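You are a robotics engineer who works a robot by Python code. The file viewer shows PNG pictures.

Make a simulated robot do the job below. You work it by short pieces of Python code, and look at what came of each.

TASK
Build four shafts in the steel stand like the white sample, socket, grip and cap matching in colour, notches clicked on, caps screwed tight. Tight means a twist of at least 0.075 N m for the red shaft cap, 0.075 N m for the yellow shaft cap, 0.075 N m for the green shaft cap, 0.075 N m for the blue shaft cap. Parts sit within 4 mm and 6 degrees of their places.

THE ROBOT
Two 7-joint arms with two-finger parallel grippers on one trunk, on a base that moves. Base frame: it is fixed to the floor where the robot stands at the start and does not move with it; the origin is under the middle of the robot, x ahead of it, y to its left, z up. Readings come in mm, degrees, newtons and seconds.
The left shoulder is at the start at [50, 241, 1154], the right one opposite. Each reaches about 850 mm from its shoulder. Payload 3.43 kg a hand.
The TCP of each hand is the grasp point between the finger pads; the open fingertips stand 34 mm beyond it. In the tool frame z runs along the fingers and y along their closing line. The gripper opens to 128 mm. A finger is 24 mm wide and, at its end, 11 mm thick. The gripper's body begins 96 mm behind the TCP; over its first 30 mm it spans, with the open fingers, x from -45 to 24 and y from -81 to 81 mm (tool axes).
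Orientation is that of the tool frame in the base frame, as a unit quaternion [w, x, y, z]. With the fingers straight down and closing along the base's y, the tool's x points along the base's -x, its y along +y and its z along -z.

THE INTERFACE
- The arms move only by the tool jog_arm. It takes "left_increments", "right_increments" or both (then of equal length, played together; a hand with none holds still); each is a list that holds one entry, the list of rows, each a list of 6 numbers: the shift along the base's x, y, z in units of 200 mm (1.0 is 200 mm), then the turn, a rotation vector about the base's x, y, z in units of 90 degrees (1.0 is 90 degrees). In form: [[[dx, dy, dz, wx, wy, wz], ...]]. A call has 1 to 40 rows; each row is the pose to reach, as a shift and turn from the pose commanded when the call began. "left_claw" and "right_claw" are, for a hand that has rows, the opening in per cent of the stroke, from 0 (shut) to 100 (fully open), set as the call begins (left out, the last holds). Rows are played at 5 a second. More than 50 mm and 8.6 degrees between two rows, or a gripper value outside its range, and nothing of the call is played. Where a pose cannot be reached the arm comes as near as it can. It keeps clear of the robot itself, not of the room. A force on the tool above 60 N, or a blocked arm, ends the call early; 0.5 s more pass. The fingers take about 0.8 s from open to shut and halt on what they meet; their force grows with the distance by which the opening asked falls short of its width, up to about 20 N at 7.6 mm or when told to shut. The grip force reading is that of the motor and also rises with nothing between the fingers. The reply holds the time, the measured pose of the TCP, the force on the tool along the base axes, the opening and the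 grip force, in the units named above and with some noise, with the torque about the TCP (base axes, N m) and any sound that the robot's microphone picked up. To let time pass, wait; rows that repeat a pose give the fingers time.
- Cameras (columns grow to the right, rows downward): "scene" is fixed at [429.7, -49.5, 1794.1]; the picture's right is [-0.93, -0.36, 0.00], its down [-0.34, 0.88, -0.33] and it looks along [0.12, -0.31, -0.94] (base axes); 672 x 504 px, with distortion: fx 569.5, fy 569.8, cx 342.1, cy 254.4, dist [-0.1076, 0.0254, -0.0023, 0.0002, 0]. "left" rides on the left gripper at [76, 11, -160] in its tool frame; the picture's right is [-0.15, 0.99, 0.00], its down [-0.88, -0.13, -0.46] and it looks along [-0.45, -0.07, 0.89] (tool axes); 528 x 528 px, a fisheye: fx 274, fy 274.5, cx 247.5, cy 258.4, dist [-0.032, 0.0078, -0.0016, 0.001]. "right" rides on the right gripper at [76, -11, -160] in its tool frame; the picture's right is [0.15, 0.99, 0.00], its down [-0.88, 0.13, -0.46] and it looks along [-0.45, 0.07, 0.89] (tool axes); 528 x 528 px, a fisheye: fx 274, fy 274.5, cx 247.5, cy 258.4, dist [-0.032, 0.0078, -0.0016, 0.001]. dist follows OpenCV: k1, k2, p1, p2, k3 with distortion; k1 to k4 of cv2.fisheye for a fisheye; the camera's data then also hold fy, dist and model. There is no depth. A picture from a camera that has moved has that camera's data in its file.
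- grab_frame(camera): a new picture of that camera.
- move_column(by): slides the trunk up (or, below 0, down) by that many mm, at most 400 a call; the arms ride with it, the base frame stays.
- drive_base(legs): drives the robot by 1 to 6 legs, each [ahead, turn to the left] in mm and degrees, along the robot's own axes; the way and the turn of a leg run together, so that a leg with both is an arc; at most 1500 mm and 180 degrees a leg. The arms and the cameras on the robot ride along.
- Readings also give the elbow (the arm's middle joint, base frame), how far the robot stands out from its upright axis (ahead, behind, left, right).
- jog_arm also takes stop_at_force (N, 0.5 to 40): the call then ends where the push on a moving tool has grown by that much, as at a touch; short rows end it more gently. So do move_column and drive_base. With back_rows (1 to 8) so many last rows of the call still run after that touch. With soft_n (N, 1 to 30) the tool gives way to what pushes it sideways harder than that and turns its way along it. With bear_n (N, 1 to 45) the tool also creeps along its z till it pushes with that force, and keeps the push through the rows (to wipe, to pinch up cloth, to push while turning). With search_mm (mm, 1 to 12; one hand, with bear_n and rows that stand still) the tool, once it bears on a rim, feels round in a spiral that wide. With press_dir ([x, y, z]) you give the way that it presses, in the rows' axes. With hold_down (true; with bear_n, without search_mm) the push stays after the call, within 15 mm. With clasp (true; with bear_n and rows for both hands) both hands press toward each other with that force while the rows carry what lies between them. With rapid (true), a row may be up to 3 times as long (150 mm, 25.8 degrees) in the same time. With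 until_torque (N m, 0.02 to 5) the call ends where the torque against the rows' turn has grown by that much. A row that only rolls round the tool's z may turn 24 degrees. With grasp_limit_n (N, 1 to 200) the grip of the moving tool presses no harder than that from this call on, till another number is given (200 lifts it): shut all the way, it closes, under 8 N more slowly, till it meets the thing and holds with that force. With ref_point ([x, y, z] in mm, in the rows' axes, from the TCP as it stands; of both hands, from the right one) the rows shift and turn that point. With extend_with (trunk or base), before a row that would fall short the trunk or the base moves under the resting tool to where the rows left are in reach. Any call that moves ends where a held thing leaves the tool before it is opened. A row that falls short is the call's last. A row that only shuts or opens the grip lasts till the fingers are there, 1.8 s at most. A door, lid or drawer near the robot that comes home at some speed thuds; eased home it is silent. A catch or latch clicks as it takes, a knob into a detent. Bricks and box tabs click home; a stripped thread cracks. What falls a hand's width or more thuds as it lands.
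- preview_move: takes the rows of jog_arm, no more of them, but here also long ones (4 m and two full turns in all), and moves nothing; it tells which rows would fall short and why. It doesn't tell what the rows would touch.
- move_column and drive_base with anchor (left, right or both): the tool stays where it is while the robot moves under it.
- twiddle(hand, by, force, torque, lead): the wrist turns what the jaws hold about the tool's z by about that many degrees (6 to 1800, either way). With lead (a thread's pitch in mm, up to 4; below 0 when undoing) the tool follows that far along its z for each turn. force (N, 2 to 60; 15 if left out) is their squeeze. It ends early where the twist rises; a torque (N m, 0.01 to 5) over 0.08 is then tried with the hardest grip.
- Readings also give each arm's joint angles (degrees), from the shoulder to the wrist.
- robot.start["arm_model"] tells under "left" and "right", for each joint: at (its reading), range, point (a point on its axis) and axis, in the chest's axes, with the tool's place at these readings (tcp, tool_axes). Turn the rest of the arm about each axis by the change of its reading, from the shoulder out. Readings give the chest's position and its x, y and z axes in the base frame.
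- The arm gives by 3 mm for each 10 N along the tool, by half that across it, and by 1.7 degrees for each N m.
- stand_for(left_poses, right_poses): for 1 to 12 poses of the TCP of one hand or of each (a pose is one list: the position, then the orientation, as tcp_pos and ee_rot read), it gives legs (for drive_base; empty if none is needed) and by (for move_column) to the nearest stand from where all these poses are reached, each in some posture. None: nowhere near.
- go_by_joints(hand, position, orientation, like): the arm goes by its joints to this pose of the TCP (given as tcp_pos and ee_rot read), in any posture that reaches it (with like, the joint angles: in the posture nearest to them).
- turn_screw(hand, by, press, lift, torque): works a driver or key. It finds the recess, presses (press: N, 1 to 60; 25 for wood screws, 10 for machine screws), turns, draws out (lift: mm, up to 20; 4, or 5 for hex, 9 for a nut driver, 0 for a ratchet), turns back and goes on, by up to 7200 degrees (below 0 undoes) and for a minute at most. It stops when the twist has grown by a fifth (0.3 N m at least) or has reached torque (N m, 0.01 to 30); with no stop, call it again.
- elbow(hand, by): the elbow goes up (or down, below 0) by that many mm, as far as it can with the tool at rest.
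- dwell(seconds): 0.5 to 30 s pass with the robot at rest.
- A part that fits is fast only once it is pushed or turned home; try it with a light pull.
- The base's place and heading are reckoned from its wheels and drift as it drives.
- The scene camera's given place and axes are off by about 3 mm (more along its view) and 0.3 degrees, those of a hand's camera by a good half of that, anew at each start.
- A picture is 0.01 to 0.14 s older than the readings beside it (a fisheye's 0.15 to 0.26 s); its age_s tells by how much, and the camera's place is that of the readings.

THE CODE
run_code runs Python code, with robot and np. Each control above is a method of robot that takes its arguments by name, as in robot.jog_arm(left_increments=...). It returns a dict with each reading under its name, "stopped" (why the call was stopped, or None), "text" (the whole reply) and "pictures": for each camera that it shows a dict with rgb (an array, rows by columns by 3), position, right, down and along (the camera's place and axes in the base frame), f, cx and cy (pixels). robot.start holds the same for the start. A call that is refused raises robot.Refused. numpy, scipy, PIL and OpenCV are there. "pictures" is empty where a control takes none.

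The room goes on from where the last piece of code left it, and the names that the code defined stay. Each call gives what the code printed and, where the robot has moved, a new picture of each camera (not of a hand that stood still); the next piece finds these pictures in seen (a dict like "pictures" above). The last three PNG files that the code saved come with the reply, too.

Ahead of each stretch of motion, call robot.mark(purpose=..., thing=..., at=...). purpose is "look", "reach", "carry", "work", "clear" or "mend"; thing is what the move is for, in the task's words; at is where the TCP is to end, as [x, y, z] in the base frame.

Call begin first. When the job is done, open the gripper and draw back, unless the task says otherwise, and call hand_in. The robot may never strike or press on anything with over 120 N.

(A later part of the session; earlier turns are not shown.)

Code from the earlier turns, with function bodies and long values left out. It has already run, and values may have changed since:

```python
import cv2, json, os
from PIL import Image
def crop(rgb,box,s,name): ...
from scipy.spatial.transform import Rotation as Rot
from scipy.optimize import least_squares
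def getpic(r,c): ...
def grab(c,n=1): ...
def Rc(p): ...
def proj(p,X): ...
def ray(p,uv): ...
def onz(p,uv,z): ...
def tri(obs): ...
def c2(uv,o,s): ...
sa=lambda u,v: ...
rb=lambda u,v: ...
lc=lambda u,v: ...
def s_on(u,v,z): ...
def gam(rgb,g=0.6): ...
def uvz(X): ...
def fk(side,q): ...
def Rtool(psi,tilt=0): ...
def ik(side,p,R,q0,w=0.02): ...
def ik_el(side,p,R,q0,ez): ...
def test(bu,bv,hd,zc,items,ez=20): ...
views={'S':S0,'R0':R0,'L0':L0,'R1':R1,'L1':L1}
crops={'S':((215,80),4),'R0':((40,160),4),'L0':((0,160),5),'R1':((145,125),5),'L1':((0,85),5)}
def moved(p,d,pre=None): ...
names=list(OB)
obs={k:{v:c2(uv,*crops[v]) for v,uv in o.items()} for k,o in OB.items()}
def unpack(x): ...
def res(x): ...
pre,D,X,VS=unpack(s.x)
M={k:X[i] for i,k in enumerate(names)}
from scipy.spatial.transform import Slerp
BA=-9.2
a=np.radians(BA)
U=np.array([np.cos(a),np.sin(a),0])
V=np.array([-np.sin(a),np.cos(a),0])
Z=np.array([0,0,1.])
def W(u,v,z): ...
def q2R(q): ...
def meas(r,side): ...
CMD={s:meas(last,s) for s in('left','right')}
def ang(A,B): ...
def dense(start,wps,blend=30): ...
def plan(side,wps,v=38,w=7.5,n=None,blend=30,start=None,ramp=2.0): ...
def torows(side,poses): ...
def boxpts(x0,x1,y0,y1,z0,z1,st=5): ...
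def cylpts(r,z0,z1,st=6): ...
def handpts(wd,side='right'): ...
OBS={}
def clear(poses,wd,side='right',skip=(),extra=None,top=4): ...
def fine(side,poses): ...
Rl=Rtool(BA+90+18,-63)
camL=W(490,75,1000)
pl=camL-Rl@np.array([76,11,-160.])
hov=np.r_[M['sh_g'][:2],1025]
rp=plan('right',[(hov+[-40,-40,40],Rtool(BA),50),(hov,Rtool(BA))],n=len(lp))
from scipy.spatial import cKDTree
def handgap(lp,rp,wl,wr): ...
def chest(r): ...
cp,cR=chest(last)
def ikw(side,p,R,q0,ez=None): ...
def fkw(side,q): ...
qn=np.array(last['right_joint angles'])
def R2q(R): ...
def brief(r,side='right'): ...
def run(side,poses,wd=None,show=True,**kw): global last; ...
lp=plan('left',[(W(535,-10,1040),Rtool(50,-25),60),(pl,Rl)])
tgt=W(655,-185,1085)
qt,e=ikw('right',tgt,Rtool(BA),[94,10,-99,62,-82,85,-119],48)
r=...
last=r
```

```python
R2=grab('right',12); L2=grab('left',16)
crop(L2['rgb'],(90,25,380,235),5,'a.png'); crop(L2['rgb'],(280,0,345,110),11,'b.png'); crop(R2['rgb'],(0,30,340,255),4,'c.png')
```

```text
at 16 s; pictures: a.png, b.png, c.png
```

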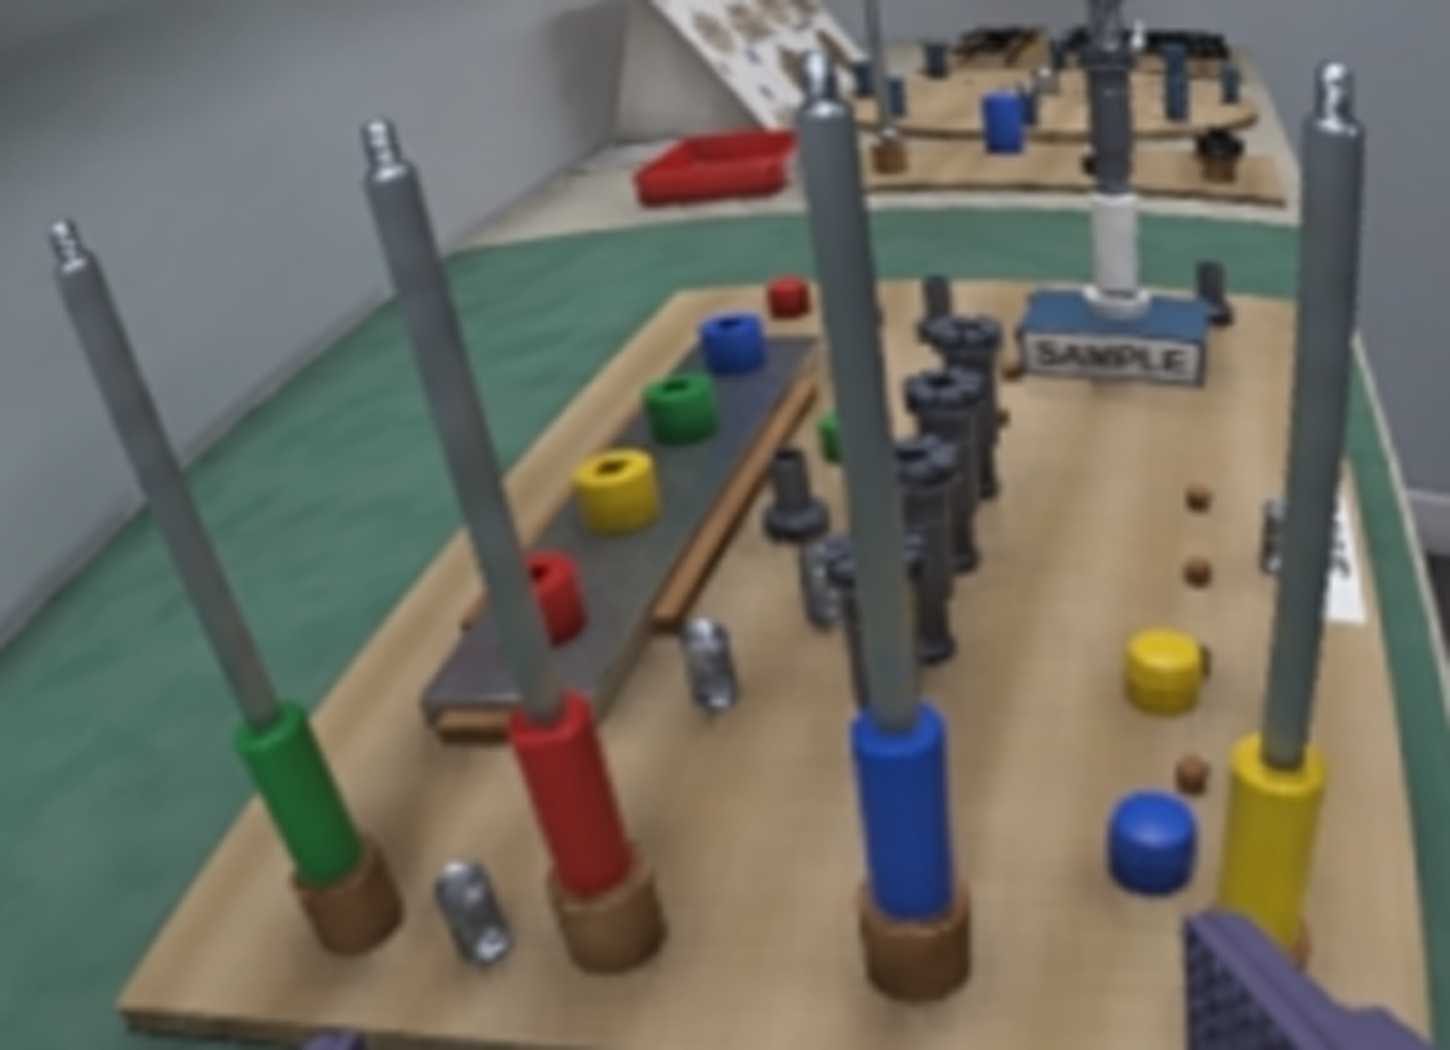

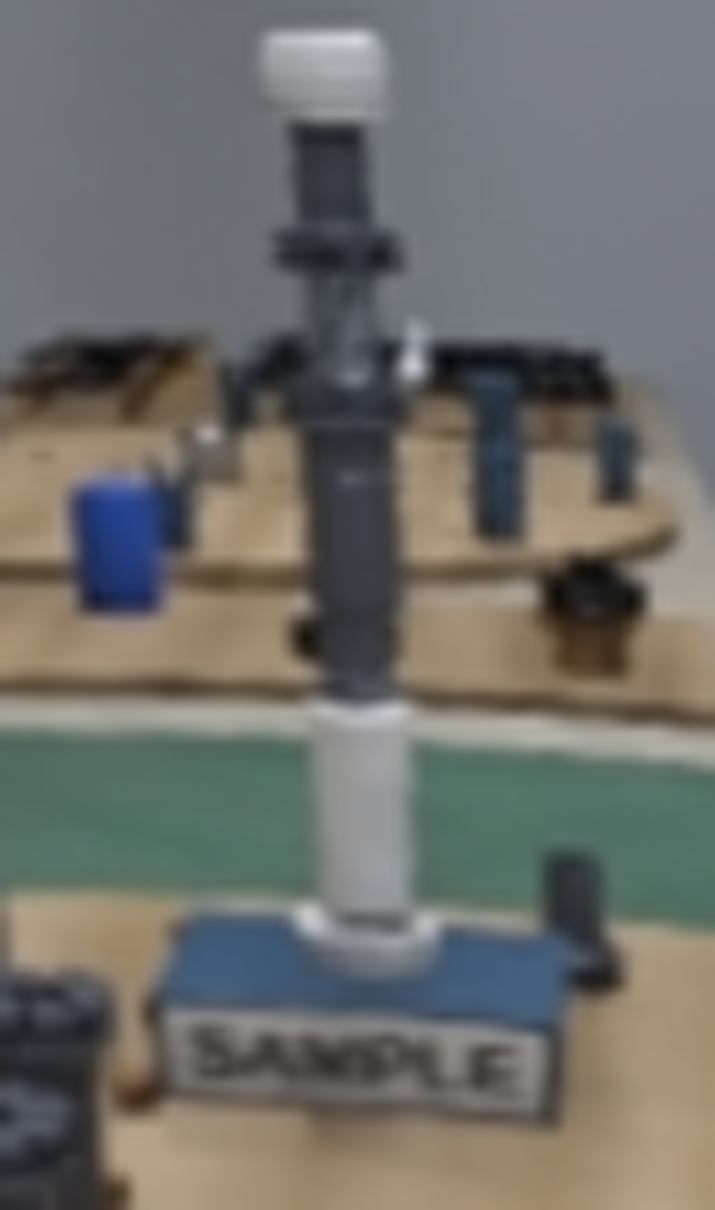

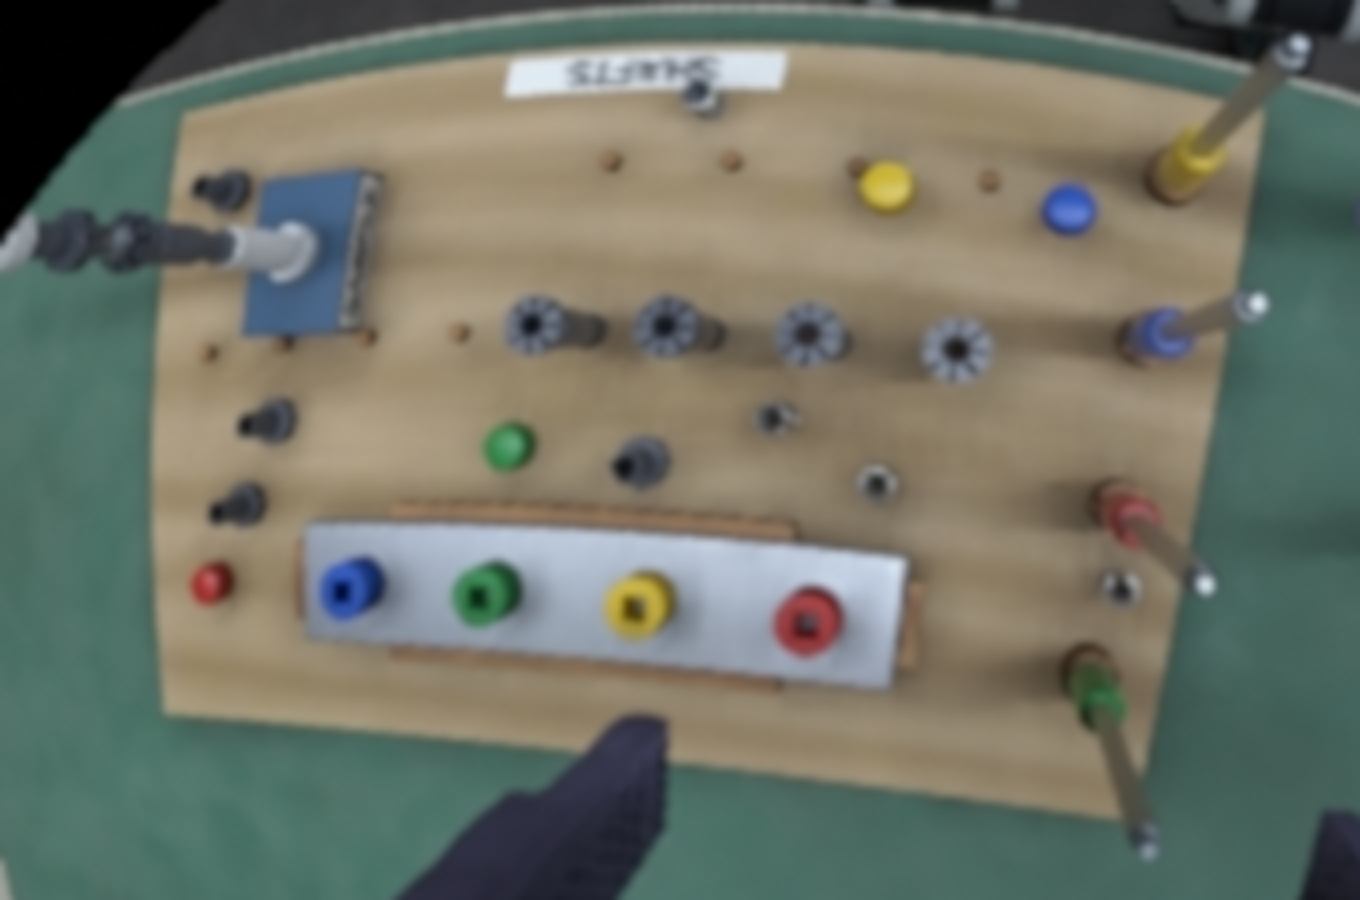

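```python
views.update(R2=R2,L2=L2); crops.update(R2=((0,30),4),L2=((90,25),5))
add={'R2':{'c_nr':(182,115),'c_fr':(164,714),'cap_y':(887,186),'cap_b':(1072,209),'cap_g':(508,446),'cap_r':(208,584),'ru0':(532,324),'ru1':(664,326),'ru2':(808,334),'ru3':(958,350),
'sh_y':(1298,46),'sh_b':(1257,302),'sh_r':(1207,583),'sh_g':(1149,850),'noA':(203,188),'noB':(624,466),'noC':(248,426),'noD':(219,513),'spA':(698,92),'spB':(771,418),'spC':(876,483),'spD':(1122,589),
'so_b':(342,592),'so_g':(479,596),'so_y':(635,608),'so_r':(807,624),'pg0':(989,181),'pg2':(731,161),'pg3':(610,162),'pg4':(458,332),'pg7':(208,353),'lb0':(512,62),'lb1':(788,53),'lb2':(782,91),'lb3':(504,98)},
'L2':{'c_fl':(118,1008),'c_fr':(676,291),'sh_g':(62,224),'sh_r':(376,122),'sh_b':(816,54),'sh_y':(1335,67),'so_b':(731,323),'so_g':(678,385),'so_y':(612,467),'noB':(789,453),'noA':(1211,265),'noC':(935,279),
'cap_y':(1165,648),'cap_b':(1155,818),'cap_r':(788,286),'pg0':(1192,768),'pg2':(1197,567),'pg3':(1197,494),'spC':(703,631),'spD':(458,878),'ru0':(963,325),'ru1':(944,381)}}
for v,d in add.items():
    for k,uv in d.items(): obs[k][v]=c2(uv,*crops[v])
obs['sample']['L2']=c2((321,33),(280,0),11)
def mount(p,m):
    q=dict(p); R=Rc(p); q['position']=np.array(p['position'])+m[:3]@R
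    q['right'],q['down'],q['along']=Rot.from_rotvec(np.radians(m[3:])).as_matrix().T@R; return q
def bundle():
    global M,VS,MNT
    vn=list(views); nv=len(vn)
    def unpack(x):
        pre=x[:3]; mn={'R':x[3:9],'L':x[9:15],'S':np.zeros(6)}; D=x[15:15+6*nv].reshape(-1,6); X=x[15+6*nv:].reshape(-1,3)
        return pre,mn,D,X,{v:moved(mount(views[v],mn[v[0]]),D[i],pre if v in('S','R0','L0') else None) for i,v in enumerate(vn)}
    idx={v:[i for i,k in enumerate(names) if v in obs[k]] for v in vn}; O={v:np.array([obs[names[i]][v] for i in idx[v]]) for v in vn}
    sg=np.array([[3,3,8,.3,.3,.3]]+[[.5,.5,.5,.12,.12,.12]]*(nv-1))
    def res(x):
        pre,mn,D,X,vs=unpack(x)
        return np.concatenate([((proj(vs[v],X[idx[v]])-O[v])/0.3).ravel() for v in vn]+[(D/sg).ravel(),x[3:15]/np.array([1.2,1.2,1.5,.17,.17,.17]*2)])
    s=least_squares(res,np.r_[np.zeros(15+6*nv),np.array([M[k] for k in names]).ravel()],loss='soft_l1')
    pre,MNT,D,X,VS=unpack(s.x); print(pre,MNT); print(dict(zip(vn,D.round(2).tolist()))); print('rms',np.sqrt(np.mean(s.fun**2))*.3)
    M={k:X[i] for i,k in enumerate(names)}
bundle()
for k in names: print(k,M[k].round(1),uvz(M[k]).round(1))
def side(p,c,z0,z1,hw=20,s=6,axis=None,grid=True):
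    c=np.array([c[0],c[1],0.]); d=c-p['position']; d[2]=0; d/=np.linalg.norm(d); e=np.cross(d,Z)
    zz,ww=np.meshgrid(np.arange(z1,z0,-1/s),np.arange(-hw,hw,1/s),indexing='ij')
    X=c+ww[...,None]*e+zz[...,None]*Z; uv=proj(p,X.reshape(-1,3)).reshape(*zz.shape,2).astype(np.float32)
    im=cv2.remap(p['rgb'],uv[...,0],uv[...,1],cv2.INTER_CUBIC)
    if grid:
        for z in range(int(np.ceil(z0/5)*5),int(z1),5):
            y=int(round((z1-z)*s)); cv2.line(im,(0,y),(10 if z%10==0 else 5,y),(255,255,0),1); cv2.line(im,(im.shape[1]-6,y),(im.shape[1],y),(255,255,0),1)
            if z%10==0: cv2.putText(im,str(z),(11,y+4),0,.38,(255,255,0),1)
        for w in range(-int(hw//5)*5,hw,5):
            x=int(round((w+hw)*s)); cv2.line(im,(x,0),(x,14 if w==0 else 6),(255,255,0),1); cv2.line(im,(x,im.shape[0]-(14 if w==0 else 6)),(x,im.shape[0]),(255,255,0),1)
    return im
def save(ims,name):
    h=max(i.shape[0] for i in ims); Image.fromarray(np.hstack([np.pad(i,((0,h-i.shape[0]),(0,4),(0,0))) for i in ims])).save(name)
save([side(VS['L2'],M[k],760,1000,22,5) for k in('sh_g','sh_r','sh_b','sh_y','sample')]+[side(VS['R2'],M['sample'],760,1000,22,5)],'a.png')
save([side(VS['L2'],M[k],755,850,22,7) for k in('spD','spC','noB','cap_b','so_y')],'b.png')
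save([side(VS[v],M[k],755,860,22,7) for v,k in(('L2','ru0'),('L2','ru2'),('L0','ru3'),('L0','ru0'),('L1','ru0'))],'c.png')
```

```text
[-0.55  1.01  0.48] {'R': array([-2.65,  0.19, -2.23, -0.08, -0.08, -0.03]), 'L': array([ 0.63, -0.02,  0.73, -0.18,  0.04, -0.07]), 'S': array([0., 0., 0., 0., 0., 0.])}
{'S': [-0.79, -1.1, -3.77, -0.08, -0.02, 0.24], 'R0': [0.02, -0.01, 0.18, 0.08, -0.01, -0.02], 'L0': [0.0, 0.04, 0.09, 0.01, 0.06, -0.01], 'R1': [-0.0, 0.01, -0.08, -0.12, -0.09, 0.12], 'L1': [0.06, 0.06, -0.37, -0.13, -0.08, 0.06], 'R2': [-0.05, -0.19, 0.05, -0.01, 0.05, -0.08], 'L2': [-0.01, 0.12, 0.09, 0.05, 0.03, -0.07]}
rms 0.2469875377042741
c_nl [ 399.9 -171.4  766.1] [ 422.1 -105.3  766.1]
c_nr [ 316.1 -705.3  767.7] [ 424.8 -645.7  767.7]
c_fr [ 651.9 -760.5  767.3] [ 765.1 -646.5  767.3]
c_fl [ 735.7 -224.4  766.6] [ 762.1 -103.9  766.6]
cap_y [ 445.  -331.3  783.6] [ 492.2 -255.9  783.6]
cap_b [ 456.2 -257.   783.2] [ 491.4 -180.8  783.2]
cap_g [ 543.5 -504.5  781.5] [ 617.1 -411.1  781.5]
cap_r [ 582.6 -693.2  782.3] [ 685.9 -591.1  782.3]
ru0 [ 495.4 -465.8  835. ] [ 563.5 -380.6  835. ]
ru1 [ 503.7 -411.4  835.3] [ 563.  -325.6  835.3]
ru2 [ 512.5 -356.6  835.6] [ 562.9 -270.1  835.6]
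ru3 [ 521.1 -302.3  835.5] [ 562.7 -215.1  835.5]
sh_y [ 438.6 -212.5  970.3] [ 466.9 -139.7  970.3]
sh_b [ 512.8 -224.4  970.3] [ 542.1 -139.5  970.3]
sh_r [ 586.9 -235.6  970.7] [ 617.  -138.8  970.7]
sh_g [ 661.  -247.7  970.1] [ 692.1 -138.9  970.1]
sample [ 428.2 -607.   991. ] [ 519.7 -530.8  991. ]
noA [ 375.9 -665.9  798.1] [ 477.5 -597.2  798.1]
noB [ 559.  -442.5  798.2] [ 622.6 -347.5  798.2]
noC [ 507.6 -640.9  797.8] [ 603.5 -551.5  797.8]
noD [ 546.5 -665.5  798.2] [ 645.9 -569.6  798.2]
spA [ 395.  -409.   791.1] [ 455.3 -340.6  791.1]
spB [ 544.8 -380.7  788.3] [ 598.6 -288.7  788.3]
spC [ 575.1 -337.9  790.7] [ 621.7 -241.6  790.7]
spD [ 622.  -236.   791.5] [ 651.7 -133.5  791.5]
so_b [ 597.  -591.4  799.9] [ 683.9 -488.4  799.9]
so_g [ 608.5 -516.9  800.3] [ 683.3 -412.9  800.3]
so_y [ 620.7 -442.4  800.1] [ 683.4 -337.5  800.1]
so_r [ 632.3 -367.8  800. ] [ 683. -262.  800.]
pg0 [ 441.8 -290.2  772.4] [ 482.5 -215.9  772.4]
pg2 [ 424.7 -399.   772.1] [ 483.  -325.9  772.1]
pg3 [ 416.3 -453.2  772.2] [ 483.4 -380.8  772.2]
pg4 [ 484.8 -529.8  772.6] [ 563.3 -445.5  772.6]
pg7 [ 460.9 -683.8  772.3] [ 564.3 -601.3  772.3]
lb0 [ 352.7 -504.2  768.6] [ 428.7 -441.3  768.6]
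lb1 [ 373.1 -374.4  769.1] [ 428.1 -309.9  769.1]
lb2 [ 390.9 -377.1  769.2] [ 446.2 -309.8  769.2]
lb3 [ 370.9 -506.7  769.4] [ 447.1 -440.8  769.4]
at 16 s; pictures: a.png, b.png, c.png
```

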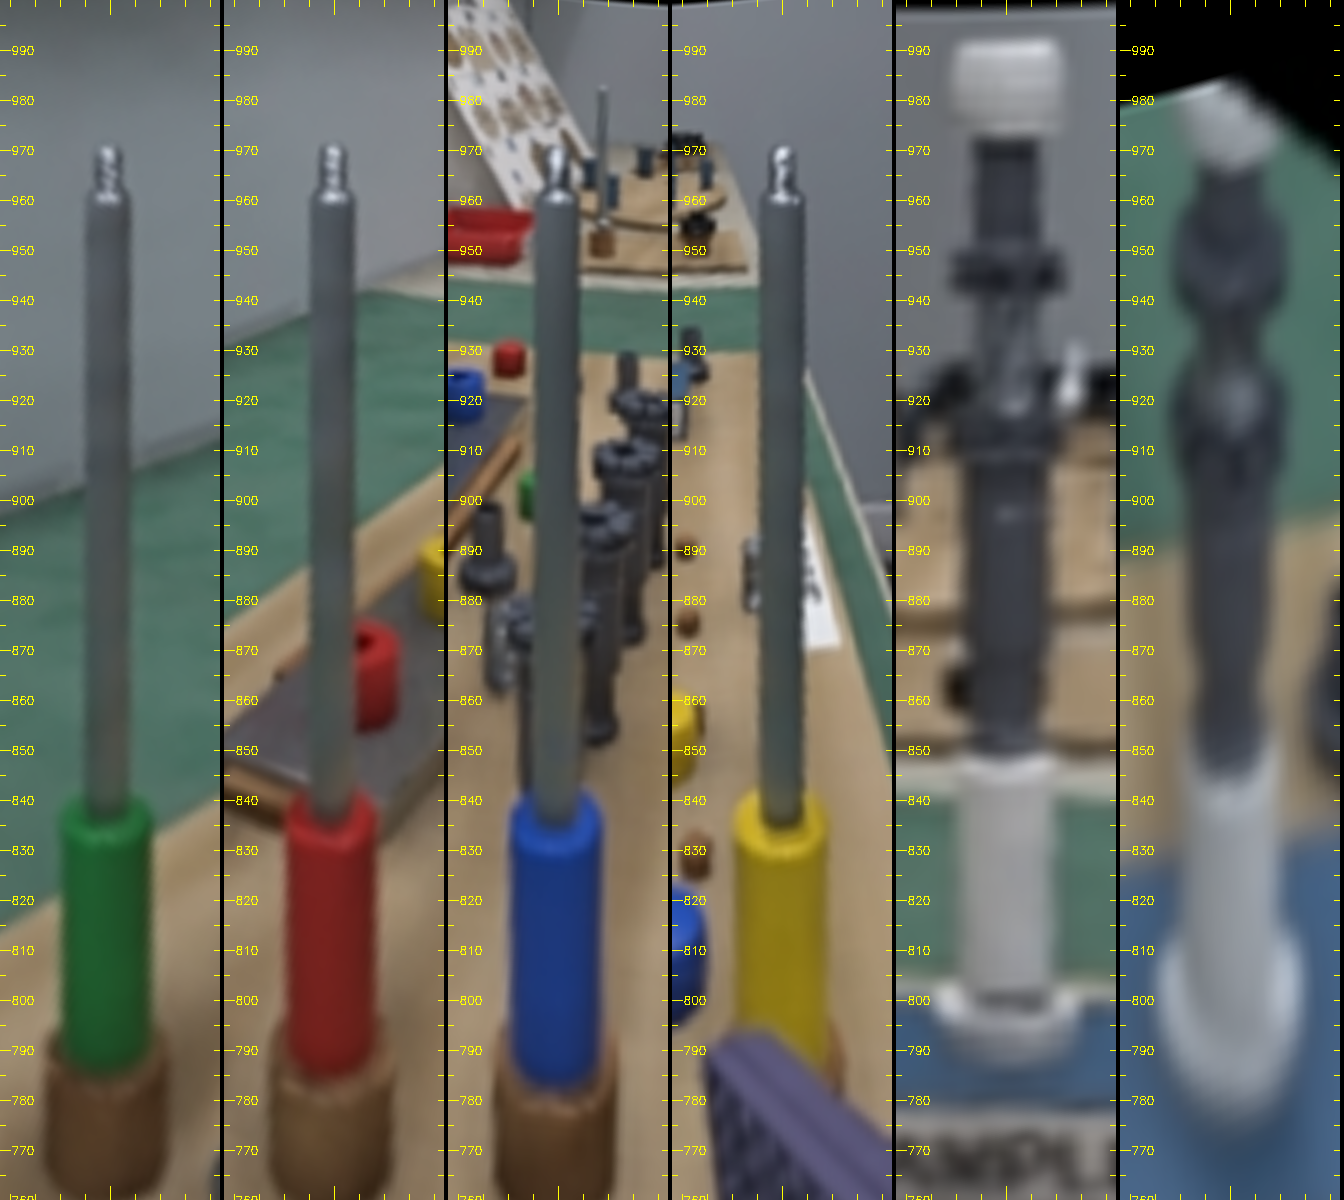

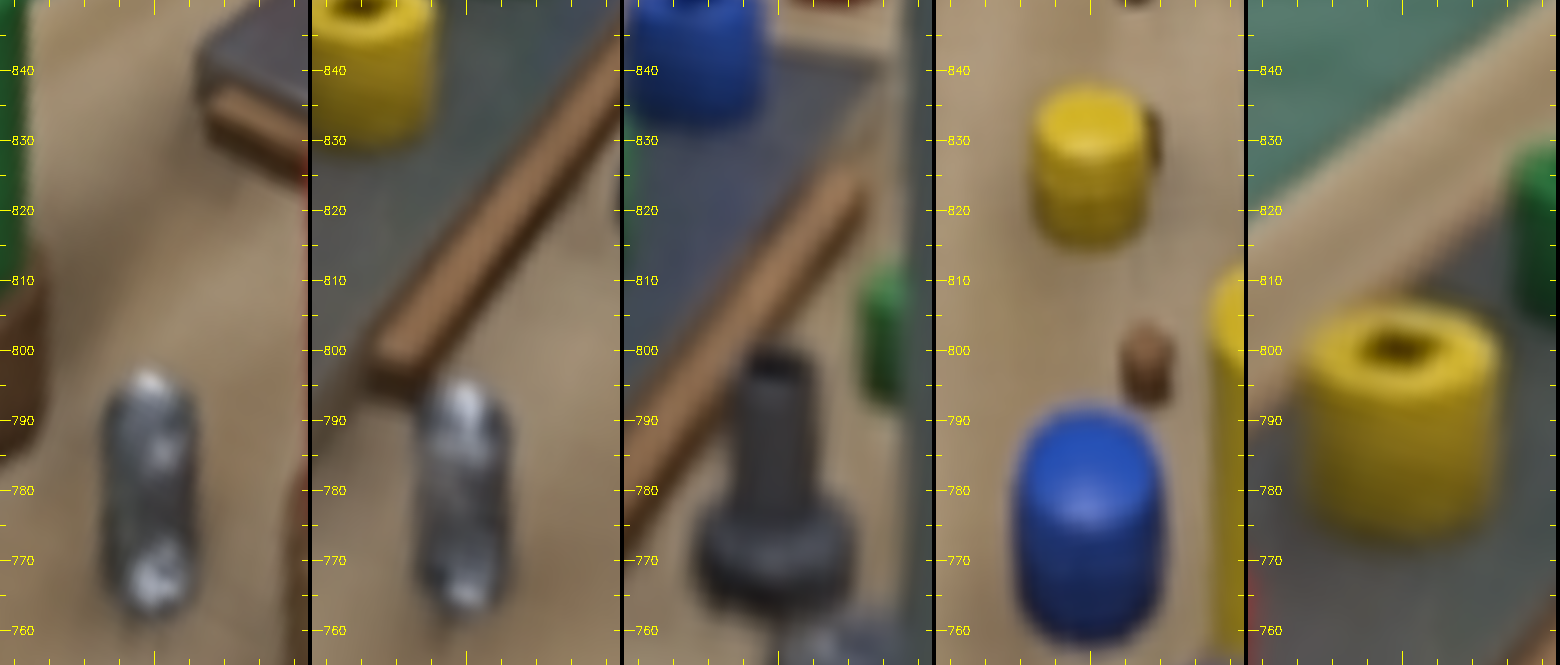

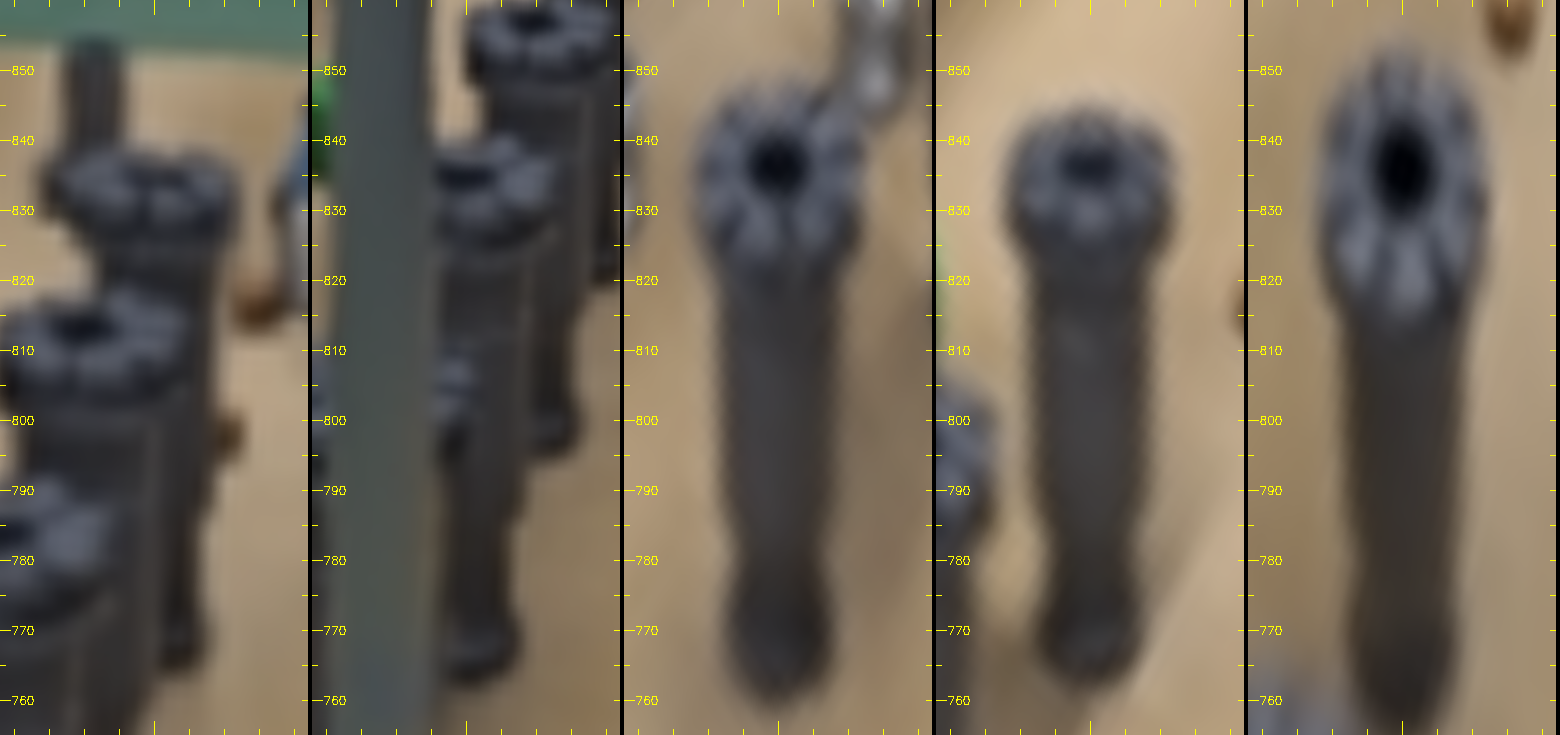

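```python
ZB=767.5
def setobs():
    for c in 'ybrg': OBS['sh_'+c]=[(M['sh_'+c][:2],4.5,971),(M['sh_'+c][:2],9,837),(M['sh_'+c][:2],12.5,789)]; OBS['so_'+c]=[(M['so_'+c][:2],14,800)]; OBS['cap_'+c]=[(M['cap_'+c][:2],11,785)]
    for i in range(4): OBS['ru%d'%i]=[(M['ru%d'%i][:2],12.5,836)]
    for c in 'ABCD': OBS['no'+c]=[(M['no'+c][:2],6.5,799),(M['no'+c][:2],12,776)]; OBS['sp'+c]=[(M['sp'+c][:2],7,792)]
    for k in ('pg0','pg2','pg3','pg4','pg7'): OBS[k]=[(M[k][:2],4,775)]
    OBS['pg1']=[((M['pg0'][:2]+M['pg2'][:2])/2,4,775)]
    OBS['sample']=[(M['sample'][:2],12,992),(M['sample'][:2],45,790)]
setobs()
def at(p,z): return np.array([p[0],p[1],z],float)
def mark(purpose,thing,p): robot.mark(purpose=purpose,thing=thing,at=[round(float(x),1) for x in p])
def check(side,poses,wd,skip=(),extra=None):
    print(len(poses),'rows',clear(fine(side,poses),wd,side,skip,extra))
    t=robot.preview_move(**{side+'_increments':torows(side,poses)})['text']; print(t); return 'short' not in t
g=at(M['sh_g'],912); Rg=Rtool(BA)
ps=plan('right',[(at(g,1040),Rg,28),(g,Rg)],v=30)
if check('right',ps,40):
    mark('reach','green shaft',g); r=run('right',ps,wd=40)
    R3=grab('right',8); L3=grab('left',8)
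    crop(R3['rgb'],(150,90,360,340),5,'a.png')
```

```text
9 rows [(('sh_g', 'finger'), (15.3, 13)), (('sh_g', 'body'), (37.0, 26)), (('sh_r', 'body'), (58.8, 26)), (('sh_r', 'finger'), (59.0, 26))]
every row is in reach
t 18.5 stopped None | pos [ 663.1 -248.3  912.6] -cmd [ 2.08 -0.57  0.6 ] rot err [ 0.11 -0.12  0.37] | F [0.2, 0.5, -0.1] T [-0.03, 0.01, -0.02] w 40.1 g 0.0
   q [83.1, 8.5, -90.9, 56.9, -94.7, 84.6, -123.2] elbow [447.8, -458.8, 1175.6] chest [94.5, -185.4, 1216.2]
   > right joints allow a turn about the tool's z of: [290.0, -40.0]
at 19 s; pictures: scene, right, a.png
```

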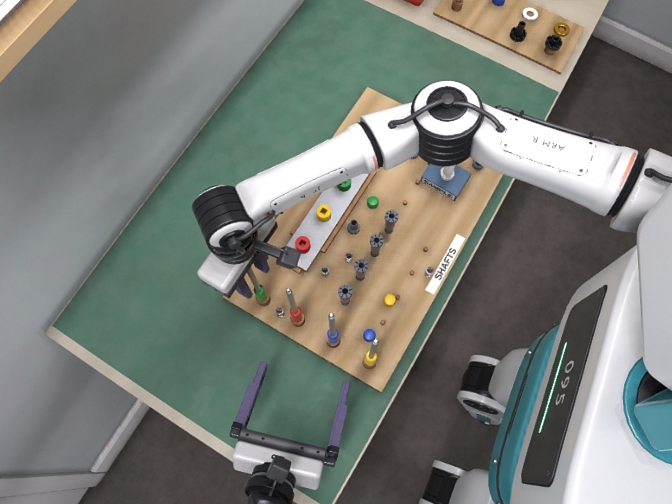

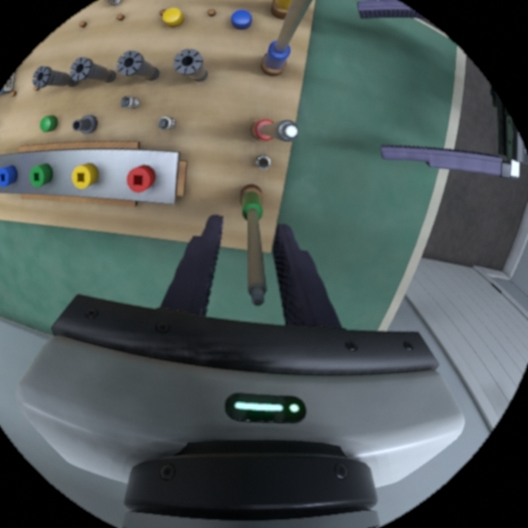

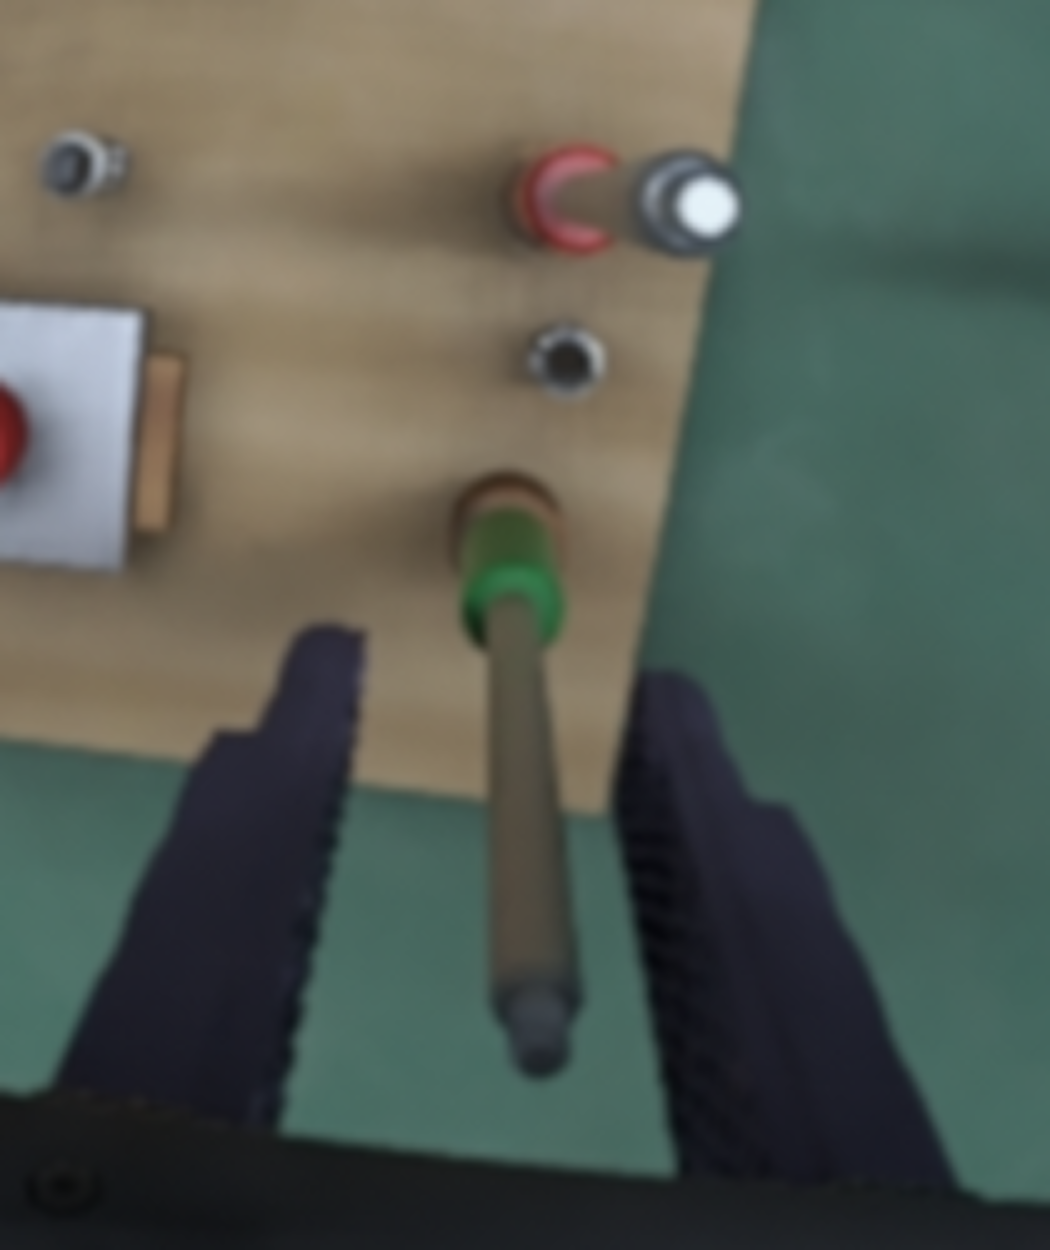

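```python
from scipy.ndimage import gaussian_filter, binary_dilation
def toolcam(p,r,side):
    t,R=meas(r,side); q=dict(p); q['position']=R.T@(np.array(p['position'])-t); q['right'],q['down'],q['along']=Rc(p)@R; return q
print({k:toolcam(R3,last,'right')[k] for k in('position','right','down','along')})
def draw(p,box,s,curves,pts=()):
    x0,y0,x1,y1=box; im=cv2.resize(p['rgb'][y0:y1,x0:x1],None,fx=s,fy=s,interpolation=cv2.INTER_CUBIC).copy()
    for c in curves:
        uv=(proj(p,c)-[x0,y0]+.5)*s-.5; cv2.polylines(im,[np.round(uv*16).astype(np.int32)],False,(255,255,0),1,cv2.LINE_AA,4)
    for c in pts:
        uv=(proj(p,c)[0]-[x0,y0]+.5)*s-.5; cv2.drawMarker(im,tuple(int(round(x)) for x in uv),(255,0,255),0,9)
    return im
def circ(c,r,R=np.eye(3)):
    t=np.linspace(0,2*np.pi,60); return np.array(c)+np.c_[r*np.cos(t),r*np.sin(t),0*t]@R.T
def line(a,b): return np.linspace(np.array(a,float),np.array(b,float),20)
def fingerlines(w):
    o=[]
    for sg in(1,-1):
        for x in(12,-12): o.append(line([x,sg*w/2,34],[x,sg*w/2,-80]))
        o.append(line([12,sg*w/2,34],[-12,sg*w/2,34])); o.append(line([12,sg*w/2,34],[12,sg*(w/2+11),34]))
    return o
tc0=toolcam(R3,last,'right'); tc=mount(tc0,MNT['R']); print(tc['position'])
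save([draw(t,(170,170,340,330),5,fingerlines(40.1)+[line([0,0,-60],[0,0,140])]) for t in(tc0,tc)],'a.png')
p=mount(R3,MNT['R'])
cv=[circ(at(M[k],z),r) for k in('sh_g','sh_r','sh_b') for z,r in((970.3,2.5),(960,4.5),(836,9),(788,12.5))]+[circ(M[k],14) for k in M if k[:2]=='so']+[circ(M[k],12) for k in M if k[:2]=='ru']+[circ(at(M[k],791.5),6.7) for k in M if k[:2]=='sp']
save([draw(p,(0,0,330,320),4,cv)],'b.png')
save([draw(VS['L2']|{'rgb':L3['rgb']},(20,0,220,230),5,[c@meas(last,'right')[1].T+meas(last,'right')[0] for c in fingerlines(40.1)])],'c.png')
```

```text
{'position': array([  75.78,  -11.58, -158.76]), 'right': array([ 0.14,  0.99, -0.  ]), 'down': array([-0.88,  0.13, -0.46]), 'along': array([-0.45,  0.07,  0.89])}
[  76.23  -14.33 -160.84]
at 19 s; pictures: a.png, b.png, c.png
```

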